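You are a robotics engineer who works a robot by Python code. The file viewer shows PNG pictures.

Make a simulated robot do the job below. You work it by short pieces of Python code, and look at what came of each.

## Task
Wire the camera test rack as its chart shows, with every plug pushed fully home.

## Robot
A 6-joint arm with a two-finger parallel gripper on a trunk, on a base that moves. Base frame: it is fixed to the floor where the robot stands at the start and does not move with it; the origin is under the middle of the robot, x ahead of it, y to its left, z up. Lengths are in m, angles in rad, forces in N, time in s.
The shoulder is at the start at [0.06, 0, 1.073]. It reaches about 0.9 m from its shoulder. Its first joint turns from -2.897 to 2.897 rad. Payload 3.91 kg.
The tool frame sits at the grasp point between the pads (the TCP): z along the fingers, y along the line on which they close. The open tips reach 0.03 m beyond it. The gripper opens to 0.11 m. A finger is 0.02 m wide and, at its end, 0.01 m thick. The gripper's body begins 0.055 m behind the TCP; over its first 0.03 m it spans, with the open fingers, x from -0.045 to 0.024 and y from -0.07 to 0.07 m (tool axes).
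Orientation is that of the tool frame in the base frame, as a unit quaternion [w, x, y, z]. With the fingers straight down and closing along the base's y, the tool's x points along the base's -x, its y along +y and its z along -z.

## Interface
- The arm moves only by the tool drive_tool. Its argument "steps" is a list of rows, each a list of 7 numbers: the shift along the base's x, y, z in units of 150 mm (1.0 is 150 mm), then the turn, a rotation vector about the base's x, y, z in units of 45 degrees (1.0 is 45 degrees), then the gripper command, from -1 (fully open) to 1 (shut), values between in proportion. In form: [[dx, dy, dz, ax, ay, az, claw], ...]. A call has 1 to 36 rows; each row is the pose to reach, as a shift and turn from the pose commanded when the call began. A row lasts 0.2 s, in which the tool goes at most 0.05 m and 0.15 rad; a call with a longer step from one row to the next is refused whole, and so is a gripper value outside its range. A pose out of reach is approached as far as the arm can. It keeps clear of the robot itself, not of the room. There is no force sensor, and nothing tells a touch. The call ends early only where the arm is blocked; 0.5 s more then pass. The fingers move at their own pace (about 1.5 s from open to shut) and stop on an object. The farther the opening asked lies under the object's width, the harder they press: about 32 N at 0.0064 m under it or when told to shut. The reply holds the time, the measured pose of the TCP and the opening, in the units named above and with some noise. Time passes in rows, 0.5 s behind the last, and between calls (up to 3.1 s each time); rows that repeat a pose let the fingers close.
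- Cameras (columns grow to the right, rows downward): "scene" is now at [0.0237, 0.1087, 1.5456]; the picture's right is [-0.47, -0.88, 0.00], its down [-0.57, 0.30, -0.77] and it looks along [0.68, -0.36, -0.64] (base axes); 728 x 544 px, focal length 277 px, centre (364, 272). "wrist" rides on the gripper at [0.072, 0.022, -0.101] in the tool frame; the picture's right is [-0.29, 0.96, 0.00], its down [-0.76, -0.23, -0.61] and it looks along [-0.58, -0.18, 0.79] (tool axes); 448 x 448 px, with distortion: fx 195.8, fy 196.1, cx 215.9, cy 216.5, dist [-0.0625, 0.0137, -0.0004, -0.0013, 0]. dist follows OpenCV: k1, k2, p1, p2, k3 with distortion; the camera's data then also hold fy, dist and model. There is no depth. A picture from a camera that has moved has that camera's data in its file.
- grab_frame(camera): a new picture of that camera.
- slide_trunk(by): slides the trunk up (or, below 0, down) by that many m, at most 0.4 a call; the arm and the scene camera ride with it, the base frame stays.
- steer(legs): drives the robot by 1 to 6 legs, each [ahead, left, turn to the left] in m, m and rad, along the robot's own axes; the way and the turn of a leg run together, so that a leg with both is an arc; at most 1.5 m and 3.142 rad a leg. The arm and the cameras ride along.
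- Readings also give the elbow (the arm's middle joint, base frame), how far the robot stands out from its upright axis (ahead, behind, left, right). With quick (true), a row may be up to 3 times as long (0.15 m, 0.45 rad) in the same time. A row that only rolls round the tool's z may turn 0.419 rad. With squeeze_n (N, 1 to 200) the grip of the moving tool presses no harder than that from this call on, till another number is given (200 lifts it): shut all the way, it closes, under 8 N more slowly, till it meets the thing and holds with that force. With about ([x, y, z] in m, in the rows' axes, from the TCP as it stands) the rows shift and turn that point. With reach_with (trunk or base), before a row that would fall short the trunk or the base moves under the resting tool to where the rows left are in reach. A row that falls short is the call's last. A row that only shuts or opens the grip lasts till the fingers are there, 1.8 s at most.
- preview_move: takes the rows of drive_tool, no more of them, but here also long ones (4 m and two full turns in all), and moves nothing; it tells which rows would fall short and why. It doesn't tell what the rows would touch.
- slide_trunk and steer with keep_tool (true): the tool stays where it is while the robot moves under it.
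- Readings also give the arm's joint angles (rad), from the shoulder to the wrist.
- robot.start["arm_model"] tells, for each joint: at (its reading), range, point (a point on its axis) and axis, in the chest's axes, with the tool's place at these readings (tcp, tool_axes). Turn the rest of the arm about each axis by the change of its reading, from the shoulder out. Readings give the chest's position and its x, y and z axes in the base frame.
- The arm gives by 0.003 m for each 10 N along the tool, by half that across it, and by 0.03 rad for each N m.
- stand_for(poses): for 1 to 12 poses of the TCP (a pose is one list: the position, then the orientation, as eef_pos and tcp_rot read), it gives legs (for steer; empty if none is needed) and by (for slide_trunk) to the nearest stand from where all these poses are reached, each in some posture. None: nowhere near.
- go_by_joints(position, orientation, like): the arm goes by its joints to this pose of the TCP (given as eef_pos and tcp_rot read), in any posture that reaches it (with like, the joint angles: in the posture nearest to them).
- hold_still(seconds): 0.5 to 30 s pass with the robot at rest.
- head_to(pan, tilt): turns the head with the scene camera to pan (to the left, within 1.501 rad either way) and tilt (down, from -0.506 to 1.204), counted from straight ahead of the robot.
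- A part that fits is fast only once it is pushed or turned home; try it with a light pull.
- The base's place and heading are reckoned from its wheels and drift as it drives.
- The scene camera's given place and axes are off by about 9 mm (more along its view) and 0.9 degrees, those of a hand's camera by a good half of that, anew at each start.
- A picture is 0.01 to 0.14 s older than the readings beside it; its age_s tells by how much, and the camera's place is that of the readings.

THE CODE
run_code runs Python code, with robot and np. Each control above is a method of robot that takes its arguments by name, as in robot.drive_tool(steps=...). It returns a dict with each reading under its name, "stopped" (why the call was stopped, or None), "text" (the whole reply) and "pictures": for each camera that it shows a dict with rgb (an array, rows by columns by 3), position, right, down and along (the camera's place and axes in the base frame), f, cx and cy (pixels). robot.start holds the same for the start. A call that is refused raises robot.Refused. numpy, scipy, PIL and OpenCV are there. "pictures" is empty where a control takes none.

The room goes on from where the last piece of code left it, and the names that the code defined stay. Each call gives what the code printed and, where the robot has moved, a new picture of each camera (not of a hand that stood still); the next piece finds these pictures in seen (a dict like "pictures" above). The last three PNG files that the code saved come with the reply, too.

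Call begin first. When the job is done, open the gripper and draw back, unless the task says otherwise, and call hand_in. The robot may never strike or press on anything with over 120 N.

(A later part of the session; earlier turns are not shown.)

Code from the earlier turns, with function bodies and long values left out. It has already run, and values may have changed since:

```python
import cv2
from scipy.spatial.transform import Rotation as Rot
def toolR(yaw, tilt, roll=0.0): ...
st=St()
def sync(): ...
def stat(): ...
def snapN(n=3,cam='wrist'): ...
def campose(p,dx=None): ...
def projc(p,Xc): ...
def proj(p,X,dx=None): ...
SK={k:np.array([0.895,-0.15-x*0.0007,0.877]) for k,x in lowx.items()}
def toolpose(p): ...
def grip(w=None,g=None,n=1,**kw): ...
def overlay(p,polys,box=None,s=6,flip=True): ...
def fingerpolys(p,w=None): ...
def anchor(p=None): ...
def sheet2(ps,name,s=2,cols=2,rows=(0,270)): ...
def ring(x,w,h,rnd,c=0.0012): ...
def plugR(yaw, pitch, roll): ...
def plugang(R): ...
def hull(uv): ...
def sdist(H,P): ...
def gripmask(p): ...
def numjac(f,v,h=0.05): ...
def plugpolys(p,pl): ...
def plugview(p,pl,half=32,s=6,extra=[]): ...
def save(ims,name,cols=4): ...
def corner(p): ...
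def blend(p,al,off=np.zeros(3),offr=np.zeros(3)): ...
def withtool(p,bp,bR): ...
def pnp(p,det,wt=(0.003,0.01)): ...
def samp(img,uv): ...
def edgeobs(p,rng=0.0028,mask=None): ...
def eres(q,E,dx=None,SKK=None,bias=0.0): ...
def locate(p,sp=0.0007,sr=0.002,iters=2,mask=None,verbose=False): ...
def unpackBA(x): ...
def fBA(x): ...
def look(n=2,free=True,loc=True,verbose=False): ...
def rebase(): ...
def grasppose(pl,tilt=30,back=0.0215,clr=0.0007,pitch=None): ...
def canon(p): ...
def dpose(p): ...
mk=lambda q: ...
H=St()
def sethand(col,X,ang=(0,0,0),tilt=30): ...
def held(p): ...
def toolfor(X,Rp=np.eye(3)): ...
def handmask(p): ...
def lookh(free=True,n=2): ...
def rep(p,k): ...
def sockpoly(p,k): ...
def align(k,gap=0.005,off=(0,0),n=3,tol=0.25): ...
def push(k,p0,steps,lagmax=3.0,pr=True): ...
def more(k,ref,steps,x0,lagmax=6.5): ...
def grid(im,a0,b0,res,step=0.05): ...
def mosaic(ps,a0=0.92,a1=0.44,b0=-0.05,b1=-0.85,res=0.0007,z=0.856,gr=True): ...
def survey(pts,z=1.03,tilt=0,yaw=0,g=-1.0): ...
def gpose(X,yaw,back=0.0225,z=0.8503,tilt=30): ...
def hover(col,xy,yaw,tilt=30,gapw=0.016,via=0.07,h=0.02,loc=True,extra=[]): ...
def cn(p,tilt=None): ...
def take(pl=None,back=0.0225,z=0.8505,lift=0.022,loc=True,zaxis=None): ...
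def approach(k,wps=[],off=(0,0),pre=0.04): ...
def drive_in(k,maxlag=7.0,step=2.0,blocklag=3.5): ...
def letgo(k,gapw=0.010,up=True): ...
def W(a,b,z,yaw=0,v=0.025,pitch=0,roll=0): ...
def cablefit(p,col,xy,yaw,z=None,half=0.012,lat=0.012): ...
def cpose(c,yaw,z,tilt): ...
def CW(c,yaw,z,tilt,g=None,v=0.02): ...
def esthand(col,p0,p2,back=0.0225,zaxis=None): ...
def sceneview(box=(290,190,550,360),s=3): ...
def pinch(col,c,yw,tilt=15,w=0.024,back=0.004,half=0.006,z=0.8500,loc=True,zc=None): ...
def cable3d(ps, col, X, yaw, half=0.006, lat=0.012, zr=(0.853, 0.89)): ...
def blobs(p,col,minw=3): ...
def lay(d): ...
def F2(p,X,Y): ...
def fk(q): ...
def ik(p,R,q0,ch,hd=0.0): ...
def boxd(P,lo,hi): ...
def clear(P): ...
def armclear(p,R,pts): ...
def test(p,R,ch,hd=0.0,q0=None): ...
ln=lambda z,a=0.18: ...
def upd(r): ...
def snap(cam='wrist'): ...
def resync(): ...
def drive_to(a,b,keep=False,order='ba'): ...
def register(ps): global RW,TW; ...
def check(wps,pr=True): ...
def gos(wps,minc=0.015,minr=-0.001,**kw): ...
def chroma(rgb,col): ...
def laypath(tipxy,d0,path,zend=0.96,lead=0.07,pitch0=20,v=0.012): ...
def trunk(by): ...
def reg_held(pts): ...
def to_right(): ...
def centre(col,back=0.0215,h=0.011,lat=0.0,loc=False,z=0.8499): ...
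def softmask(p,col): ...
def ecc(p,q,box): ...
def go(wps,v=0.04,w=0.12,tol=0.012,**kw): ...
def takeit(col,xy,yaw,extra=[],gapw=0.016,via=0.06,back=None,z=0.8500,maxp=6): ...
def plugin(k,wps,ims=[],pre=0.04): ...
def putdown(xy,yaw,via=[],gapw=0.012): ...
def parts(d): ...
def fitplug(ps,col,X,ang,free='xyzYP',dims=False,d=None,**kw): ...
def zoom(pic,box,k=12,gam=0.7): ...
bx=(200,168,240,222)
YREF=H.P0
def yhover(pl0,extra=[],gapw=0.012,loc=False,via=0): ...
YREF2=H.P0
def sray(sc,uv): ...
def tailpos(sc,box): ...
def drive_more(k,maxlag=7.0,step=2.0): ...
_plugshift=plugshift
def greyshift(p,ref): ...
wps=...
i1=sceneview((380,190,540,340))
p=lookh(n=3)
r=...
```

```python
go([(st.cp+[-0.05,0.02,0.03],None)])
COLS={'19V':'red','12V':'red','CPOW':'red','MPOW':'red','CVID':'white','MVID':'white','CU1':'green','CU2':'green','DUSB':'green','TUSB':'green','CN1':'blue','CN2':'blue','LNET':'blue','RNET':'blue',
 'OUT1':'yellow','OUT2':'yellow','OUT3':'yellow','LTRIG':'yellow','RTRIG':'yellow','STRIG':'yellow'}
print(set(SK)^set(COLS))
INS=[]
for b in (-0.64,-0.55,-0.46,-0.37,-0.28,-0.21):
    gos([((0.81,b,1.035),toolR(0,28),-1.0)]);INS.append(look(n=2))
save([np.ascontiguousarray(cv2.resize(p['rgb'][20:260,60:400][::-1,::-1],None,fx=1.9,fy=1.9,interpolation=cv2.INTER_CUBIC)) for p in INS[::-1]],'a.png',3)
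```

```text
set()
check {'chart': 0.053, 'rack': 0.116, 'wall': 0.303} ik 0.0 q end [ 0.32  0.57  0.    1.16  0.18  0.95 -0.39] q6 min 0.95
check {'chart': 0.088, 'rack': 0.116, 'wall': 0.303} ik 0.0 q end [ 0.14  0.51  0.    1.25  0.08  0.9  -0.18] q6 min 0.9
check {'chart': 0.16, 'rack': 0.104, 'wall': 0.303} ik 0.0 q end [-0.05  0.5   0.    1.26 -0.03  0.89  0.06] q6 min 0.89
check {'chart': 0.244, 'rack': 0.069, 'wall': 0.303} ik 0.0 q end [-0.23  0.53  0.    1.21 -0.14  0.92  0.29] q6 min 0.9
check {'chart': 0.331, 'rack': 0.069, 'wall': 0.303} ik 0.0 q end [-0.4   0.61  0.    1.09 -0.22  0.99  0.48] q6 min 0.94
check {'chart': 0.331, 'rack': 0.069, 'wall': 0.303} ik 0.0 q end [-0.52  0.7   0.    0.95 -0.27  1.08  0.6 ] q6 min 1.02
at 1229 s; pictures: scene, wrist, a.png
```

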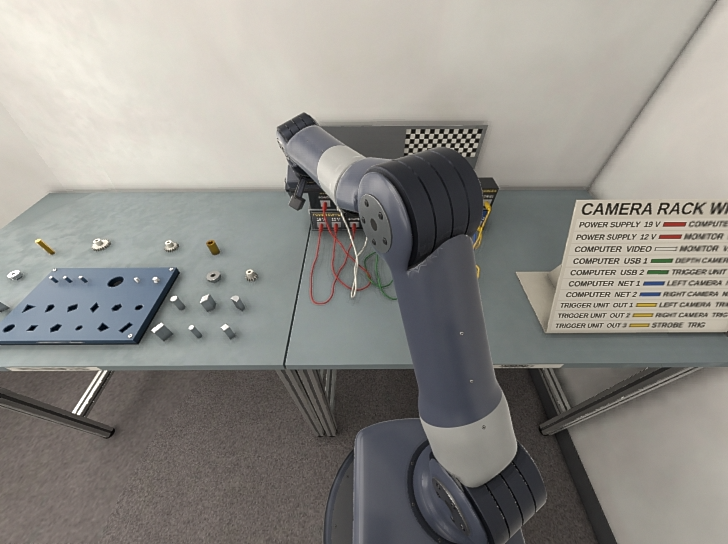

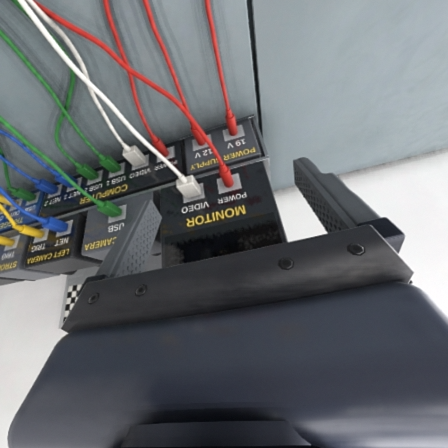

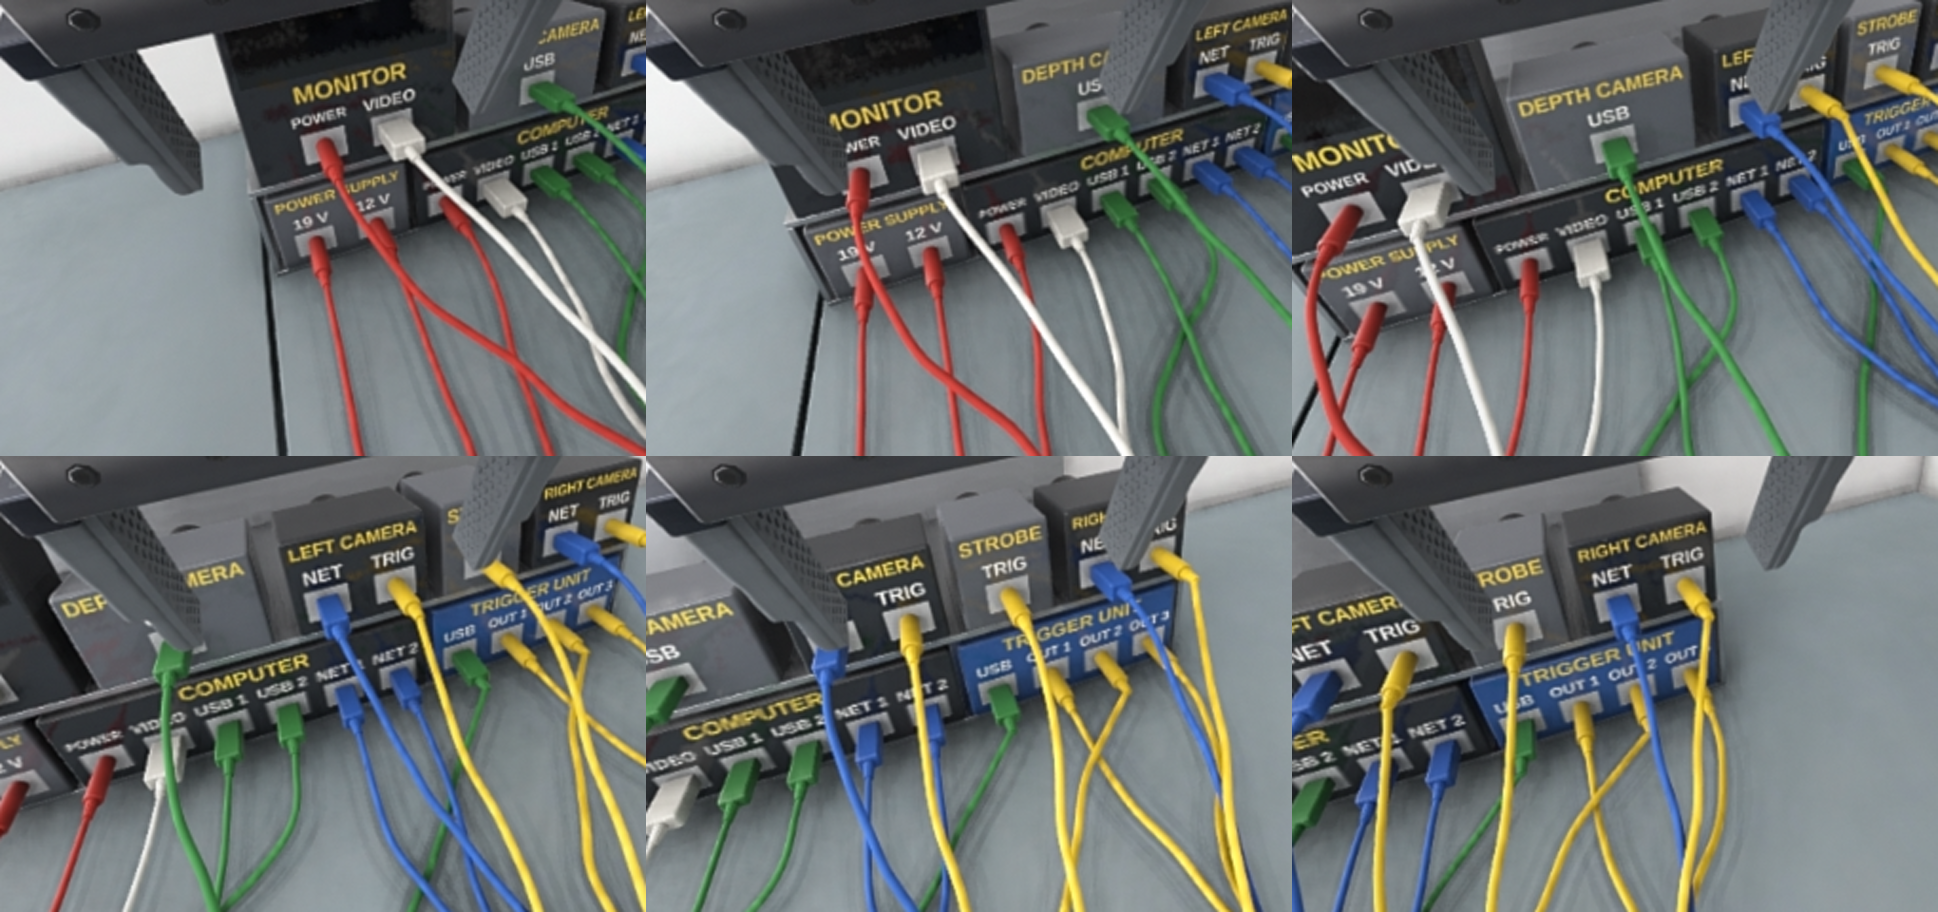

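```python
for yw in (90,-90):
    R=toolR(yw,0);print(yw,(R@np.array([0.072,0.022,-0.101])).round(3),(R@np.array([-0.58,-0.18,0.79])).round(2))
gos([((0.74,-0.40,1.08),toolR(0,15),-1.0)])
upd(robot.slide_trunk(by=0.12));sync();print(st.chest)
def sidepose(yw,b,z,acam=0.872,lean=0):
    R=Rot.from_rotvec([0,-np.radians(lean),0]).as_matrix()@toolR(yw,0);off=R@np.array([0.072,0.022,-0.101])
    return np.array([acam-off[0],b,z]),R
for yw in (90,-90):
    for b,z in ((-0.62,1.05),(-0.50,1.05),(-0.40,1.06),(-0.28,1.14)):
        p_,R=sidepose(yw,b,z);print(yw,b,p_.round(3),test(p_,R,st.chest))
```

```text
90 [-0.022 -0.072  0.101] [ 0.18  0.58 -0.79]
-90 [0.022 0.072 0.101] [-0.18 -0.58 -0.79]
check {'chart': 0.266, 'rack': 0.077, 'wall': 0.31} ik 0.0 q end [-0.18  0.41  0.    1.19 -0.05  1.28  0.18] q6 min 1.09
[ 0.1823 -0.4809  1.0951]
90 -0.62 [ 0.894 -0.62   1.05 ] (np.float64(0.0), array([ 0.21,  1.2 ,  0.  ,  0.27, -0.  ,  1.66, -1.78]), {'chart': 0.143, 'rack': 0.087, 'wall': 0.158})
90 -0.5 [ 0.894 -0.5    1.05 ] (np.float64(0.0), array([ 0.03,  1.12,  0.  ,  0.43, -0.  ,  1.59, -1.6 ]), {'chart': 0.22, 'rack': 0.087, 'wall': 0.158})
90 -0.4 [ 0.894 -0.4    1.06 ] (np.float64(0.0), array([-0.12,  1.15,  0.  ,  0.36, -0.  ,  1.64, -1.45]), {'chart': 0.268, 'rack': 0.053, 'wall': 0.158})
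90 -0.28 [ 0.894 -0.28   1.14 ] (np.float64(0.124), array([-0.3 ,  1.19,  0.  ,  0.03, -0.  ,  1.8 , -1.27]), {'chart': 0.314, 'rack': 0.092, 'wall': 0.158})
-90 -0.62 [ 0.85 -0.62  1.05] (np.float64(0.0), array([ 0.22,  1.01,  0.  ,  0.66, -0.  ,  1.48,  1.35]), {'chart': 0.131, 'rack': 0.093, 'wall': 0.202})
-90 -0.5 [ 0.85 -0.5   1.05] (np.float64(0.0), array([ 0.03,  0.95,  0.  ,  0.76, -0.  ,  1.43,  1.54]), {'chart': 0.222, 'rack': 0.093, 'wall': 0.202})
-90 -0.4 [ 0.85 -0.4   1.06] (np.float64(0.0), array([-0.13,  0.96,  0.  ,  0.71, -0.  ,  1.47,  1.7 ]), {'chart': 0.295, 'rack': 0.058, 'wall': 0.202})
-90 -0.28 [ 0.85 -0.28  1.14] (np.float64(0.0), array([-0.32,  1.08,  0.  ,  0.25, -0.  ,  1.81,  1.89]), {'chart': 0.333, 'rack': 0.098, 'wall': 0.202})
at 1233 s; pictures: scene, wrist
```

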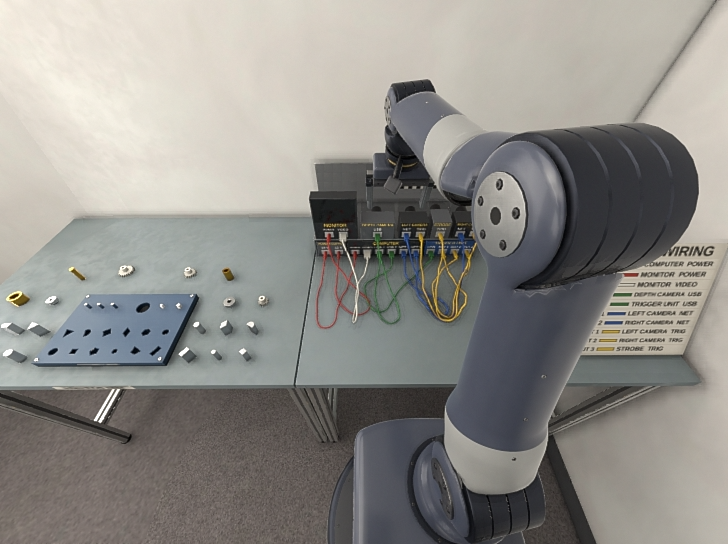

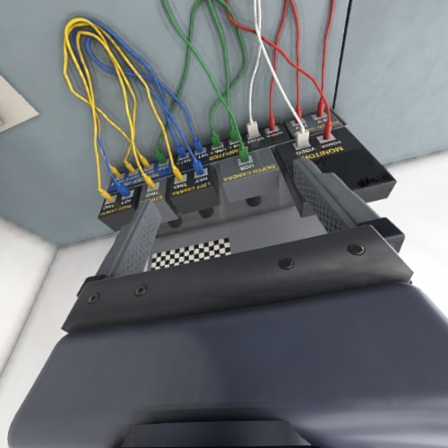

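```python
grip(0.008)
TOP=[]
p_,R=sidepose(-90,-0.52,1.12);gos([((0.78,-0.48,1.16),toolR(-45,5)),(p_,R)],minr=0.025)
for b,z in ((-0.69,1.05),(-0.61,1.05),(-0.53,1.05),(-0.44,1.06),(-0.35,1.085),(-0.26,1.085)):
    p_,R=sidepose(-90,b,z);gos([(p_,R)],minr=0.025);TOP.append(look(n=3,loc=False))
save([p['rgb'] for p in TOP],'a.png',3)
```

```text
check {'chart': 0.208, 'rack': 0.161, 'wall': 0.202} ik 0.0 q end [ 0.06  0.92  0.    0.6  -0.    1.62  1.51] q6 min 1.3
check {'chart': 0.107, 'rack': 0.093, 'wall': 0.202} ik 0.0 q end [ 0.33  1.08  0.    0.52 -0.    1.55  1.24] q6 min 1.54
check {'chart': 0.112, 'rack': 0.093, 'wall': 0.202} ik 0.0 q end [ 0.21  1.    0.    0.67 -0.    1.47  1.36] q6 min 1.47
check {'chart': 0.155, 'rack': 0.093, 'wall': 0.202} ik 0.0 q end [ 0.08  0.96  0.    0.75 -0.    1.44  1.49] q6 min 1.44
check {'chart': 0.216, 'rack': 0.073, 'wall': 0.202} ik 0.0 q end [-0.07  0.95  0.    0.74 -0.    1.46  1.64] q6 min 1.44
check {'chart': 0.287, 'rack': 0.049, 'wall': 0.202} ik 0.0 q end [-0.21  0.99  0.    0.59 -0.    1.56  1.78] q6 min 1.48
check {'chart': 0.327, 'rack': 0.046, 'wall': 0.202} ik 0.0 q end [-0.35  1.1   0.    0.38 -0.    1.66  1.92] q6 min 1.59
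at 1244 s; pictures: scene, wrist, a.png
```

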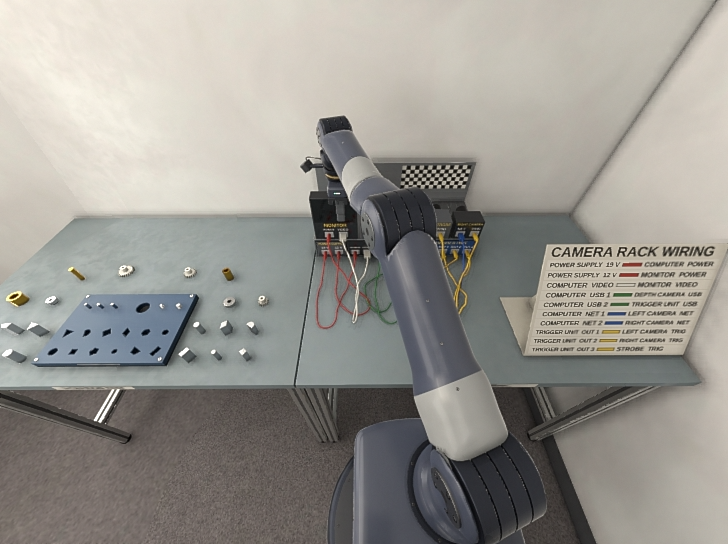

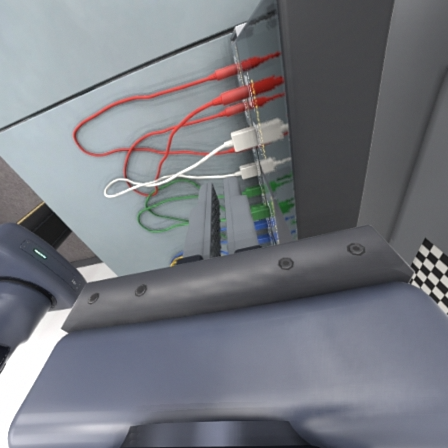

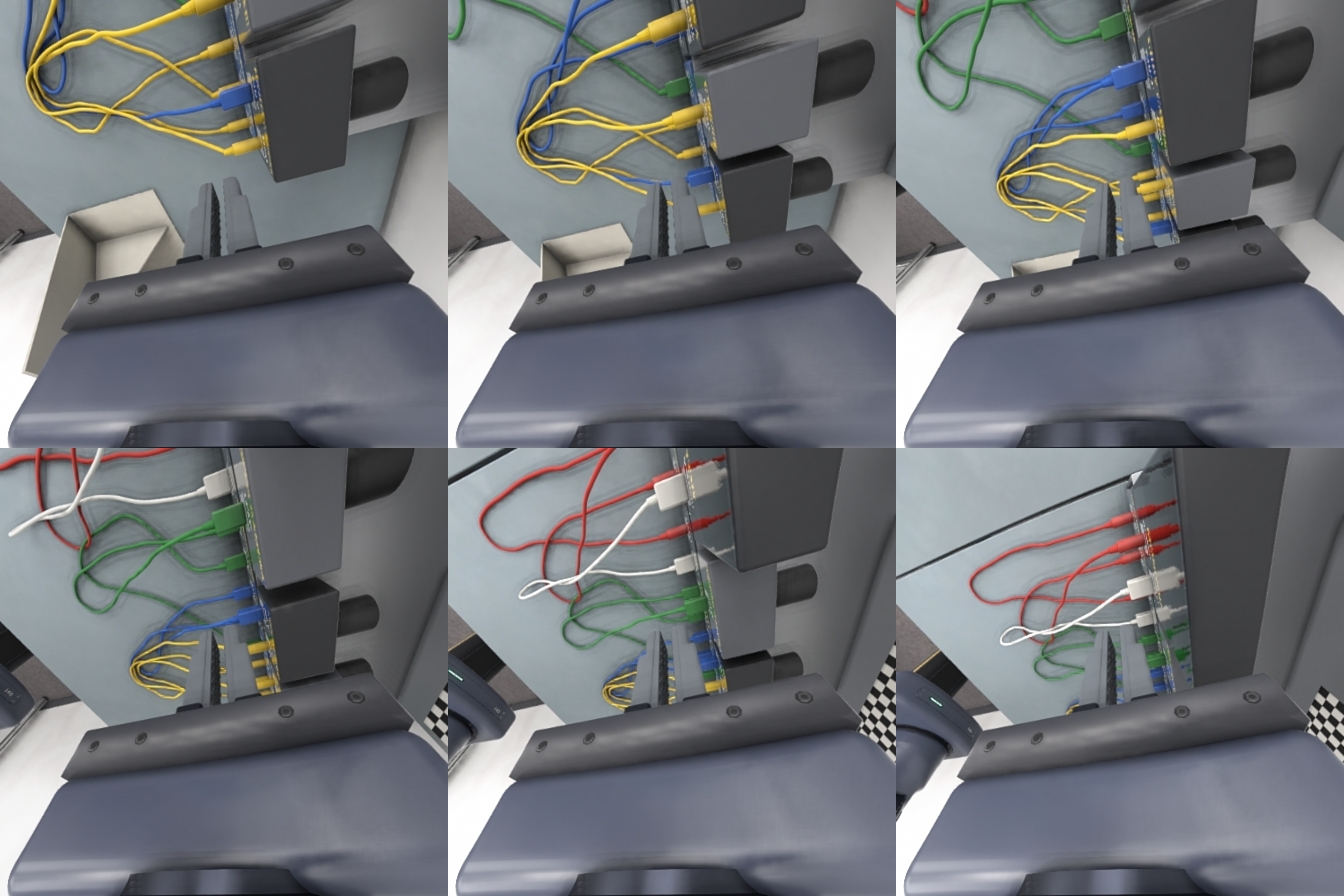

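```python
def topcrop(p,k,res=0.00025):
    c=SK[k];i,j=np.meshgrid(np.arange(200),np.arange(260));X=np.stack([0.912-j*res,c[1]+0.025-i*res,np.full(i.shape,c[2])],-1)
    o,Rc=campose(p);uv=projc(p,(X-o)@Rc).astype(np.float32);im=cv2.remap(p['rgb'],uv[...,0],uv[...,1],cv2.INTER_CUBIC)
    im=((im/255.)**0.8*255).astype(np.uint8);y=int((0.912-c[0])/res)
    cv2.line(im,(0,y),(25,y),(255,0,255),1);cv2.line(im,(175,y),(200,y),(255,0,255),1);cv2.putText(im,k,(4,250),0,0.6,(0,0,0),2);return im
def occluded(p,k):
    o,_=campose(p);s=0
    for k2 in SK:
        if SK[k2][2]>SK[k][2]+0.02:
            t=(SK[k2][2]-o[2])/(SK[k][2]-o[2]);b=o[1]+t*(SK[k][1]-o[1]);s+=max(0,0.022-abs(b-SK[k2][1]))
    return s
out=[]
for k in sorted(SK,key=lambda k:(-round(SK[k][2],2),-SK[k][1])):
    best=None
    for p in TOP:
        u=proj(p,SK[k]-[0.012,0,0]);o,_=campose(p)
        if not(12<u[1]<165): continue
        sc_=np.linalg.norm(SK[k]-o)+20*occluded(p,k)
        if best is None or sc_<best[0]: best=(sc_,p)
    out.append(topcrop(best[1],k))
save(out,'a.png',7)
```

```text
at 1244 s; pictures: a.png
```

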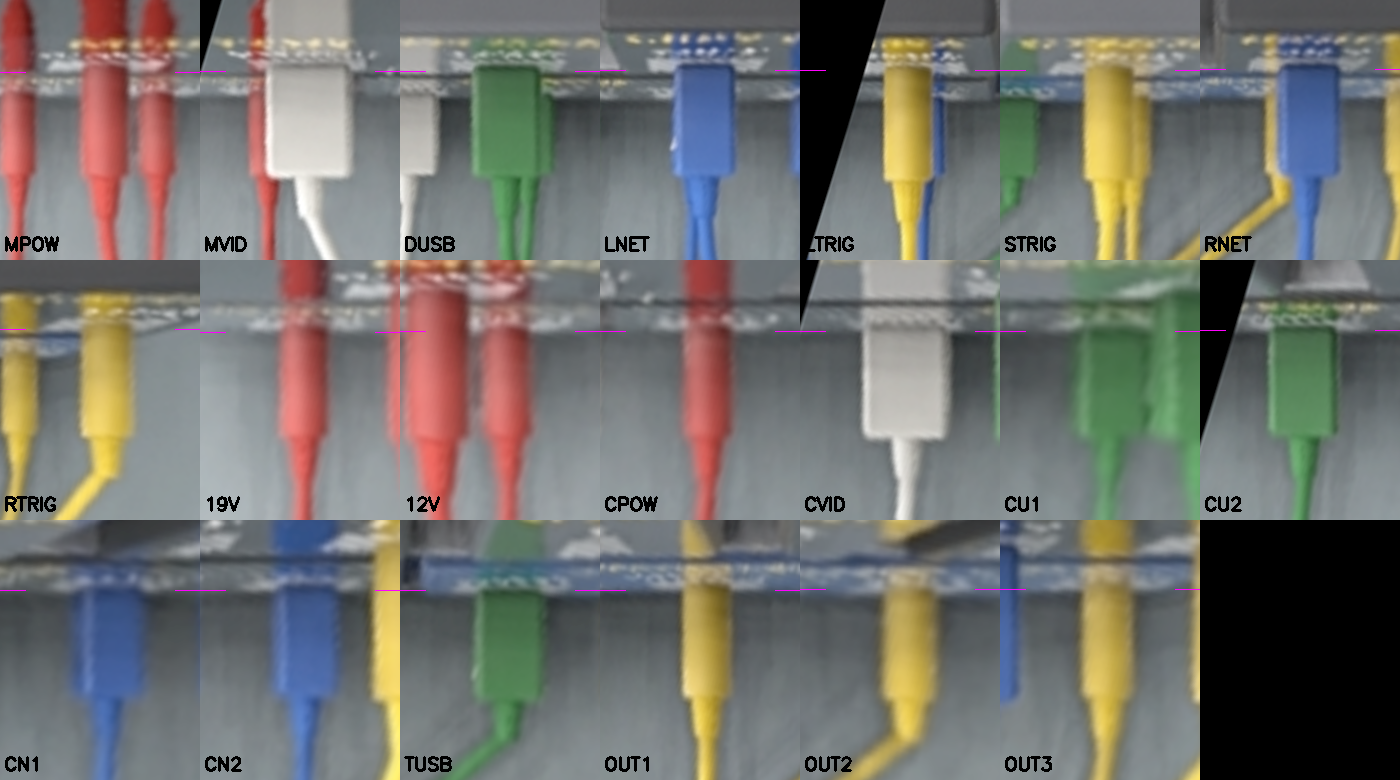

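```python
gos([((0.76,-0.30,1.13),toolR(-70,5)),((0.66,-0.38,1.17),toolR(0,12),-1.0)],minr=0.025)
grip(g=-1.0);fin=look(n=2,loc=False)
gos([((0.52,-0.22,1.20),toolR(0,10),-1.0)]);robot.hold_still(seconds=4);sc=snapN(3,'scene')
i1=np.ascontiguousarray(cv2.resize(fin['rgb'][0:250,40:400][::-1,::-1],None,fx=3,fy=3,interpolation=cv2.INTER_CUBIC))
i2=cv2.resize(sc['rgb'][235:365,520:728],None,fx=5,fy=5,interpolation=cv2.INTER_CUBIC)
save([i1],'a.png',1);save([i2],'b.png',1);save([robot.start['pictures']['scene']['rgb']],'c.png',1) if robot.start.get('pictures') else None
stat()
```

```text
check {'chart': 0.299, 'rack': 0.058, 'wall': 0.222} ik 0.0 q end [-0.26  0.26  0.    1.48 -0.06  1.2   0.28] q6 min 1.2
check {'chart': 0.322, 'rack': 0.261, 'wall': 0.452} ik 0.0 q end [-0.82  0.15  0.    1.5  -0.13  1.37  0.84] q6 min 1.22
p [ 0.522  -0.2177  1.2032] err mm [1.9818 2.3128 3.2   ] rot err deg [ 0.04  0.04 -0.01] open 0.11 q [-0.819  0.155  0.     1.491 -0.129  1.379  0.838] t 1250.0
at 1254 s; pictures: scene, wrist, a.png, b.png, c.png
```

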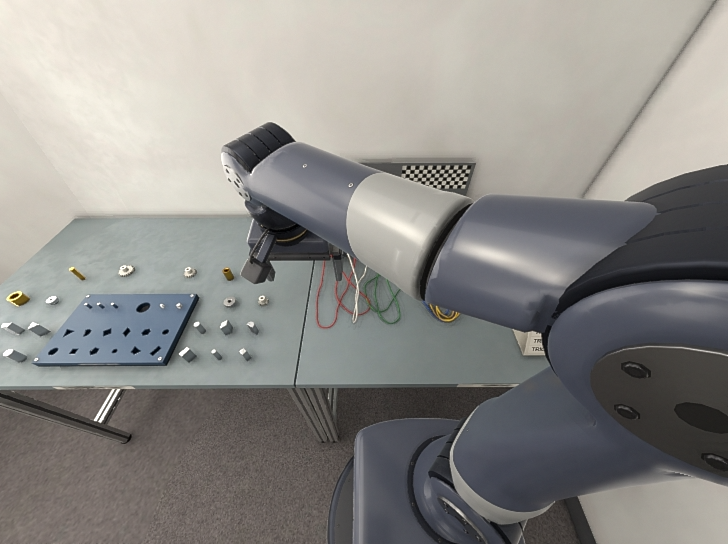

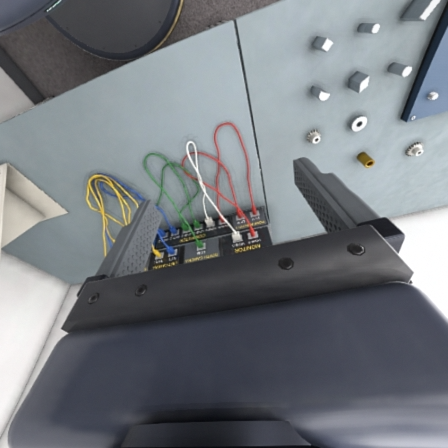

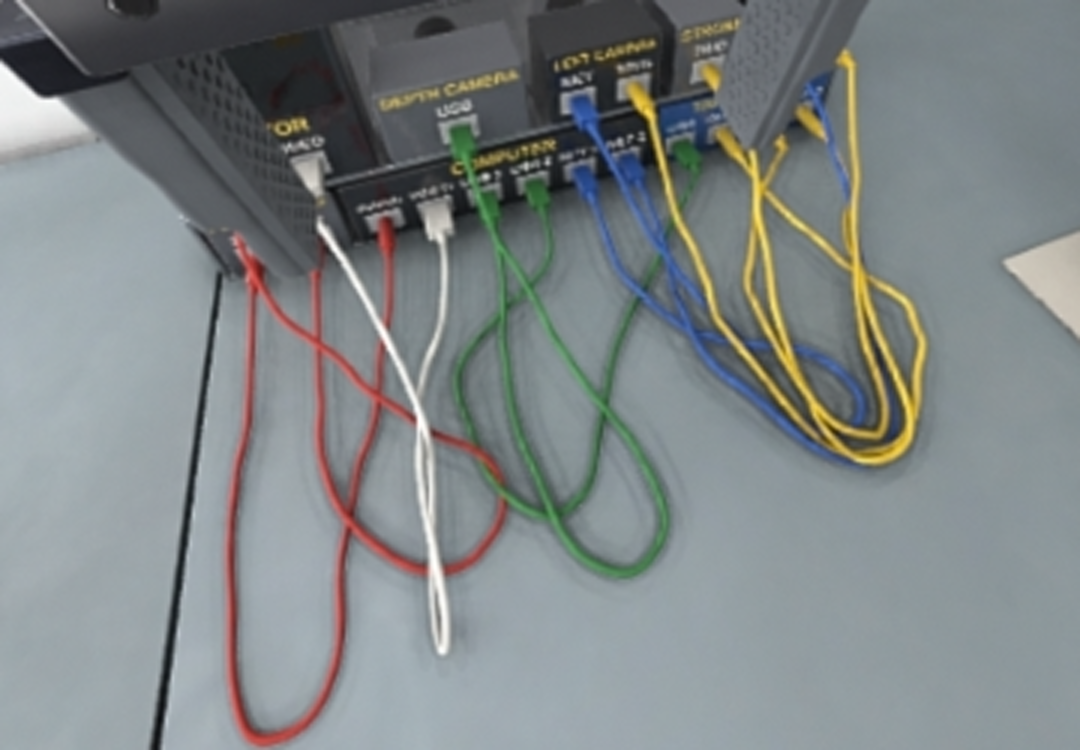

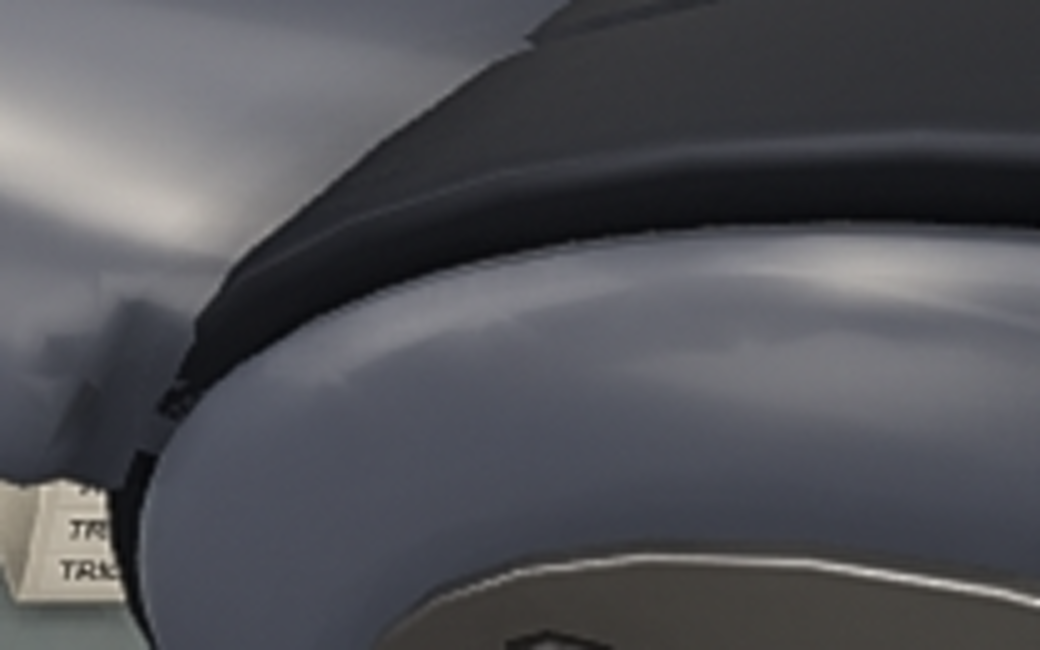

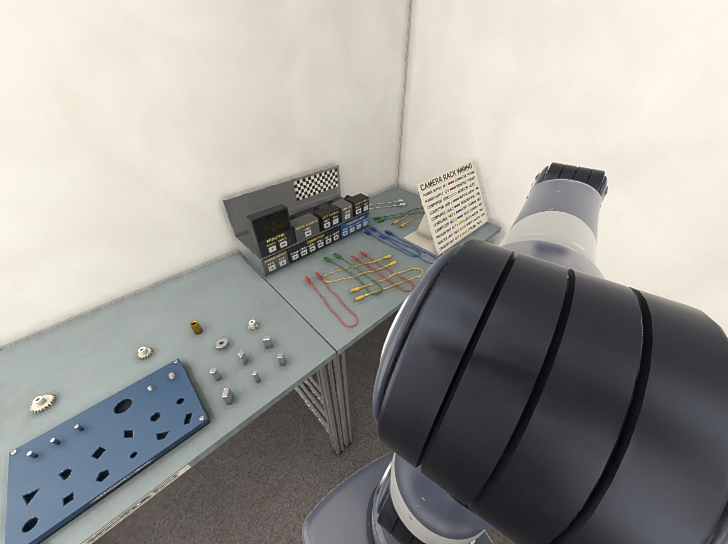

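Request:
hand_in()

```text
Handed in.
```

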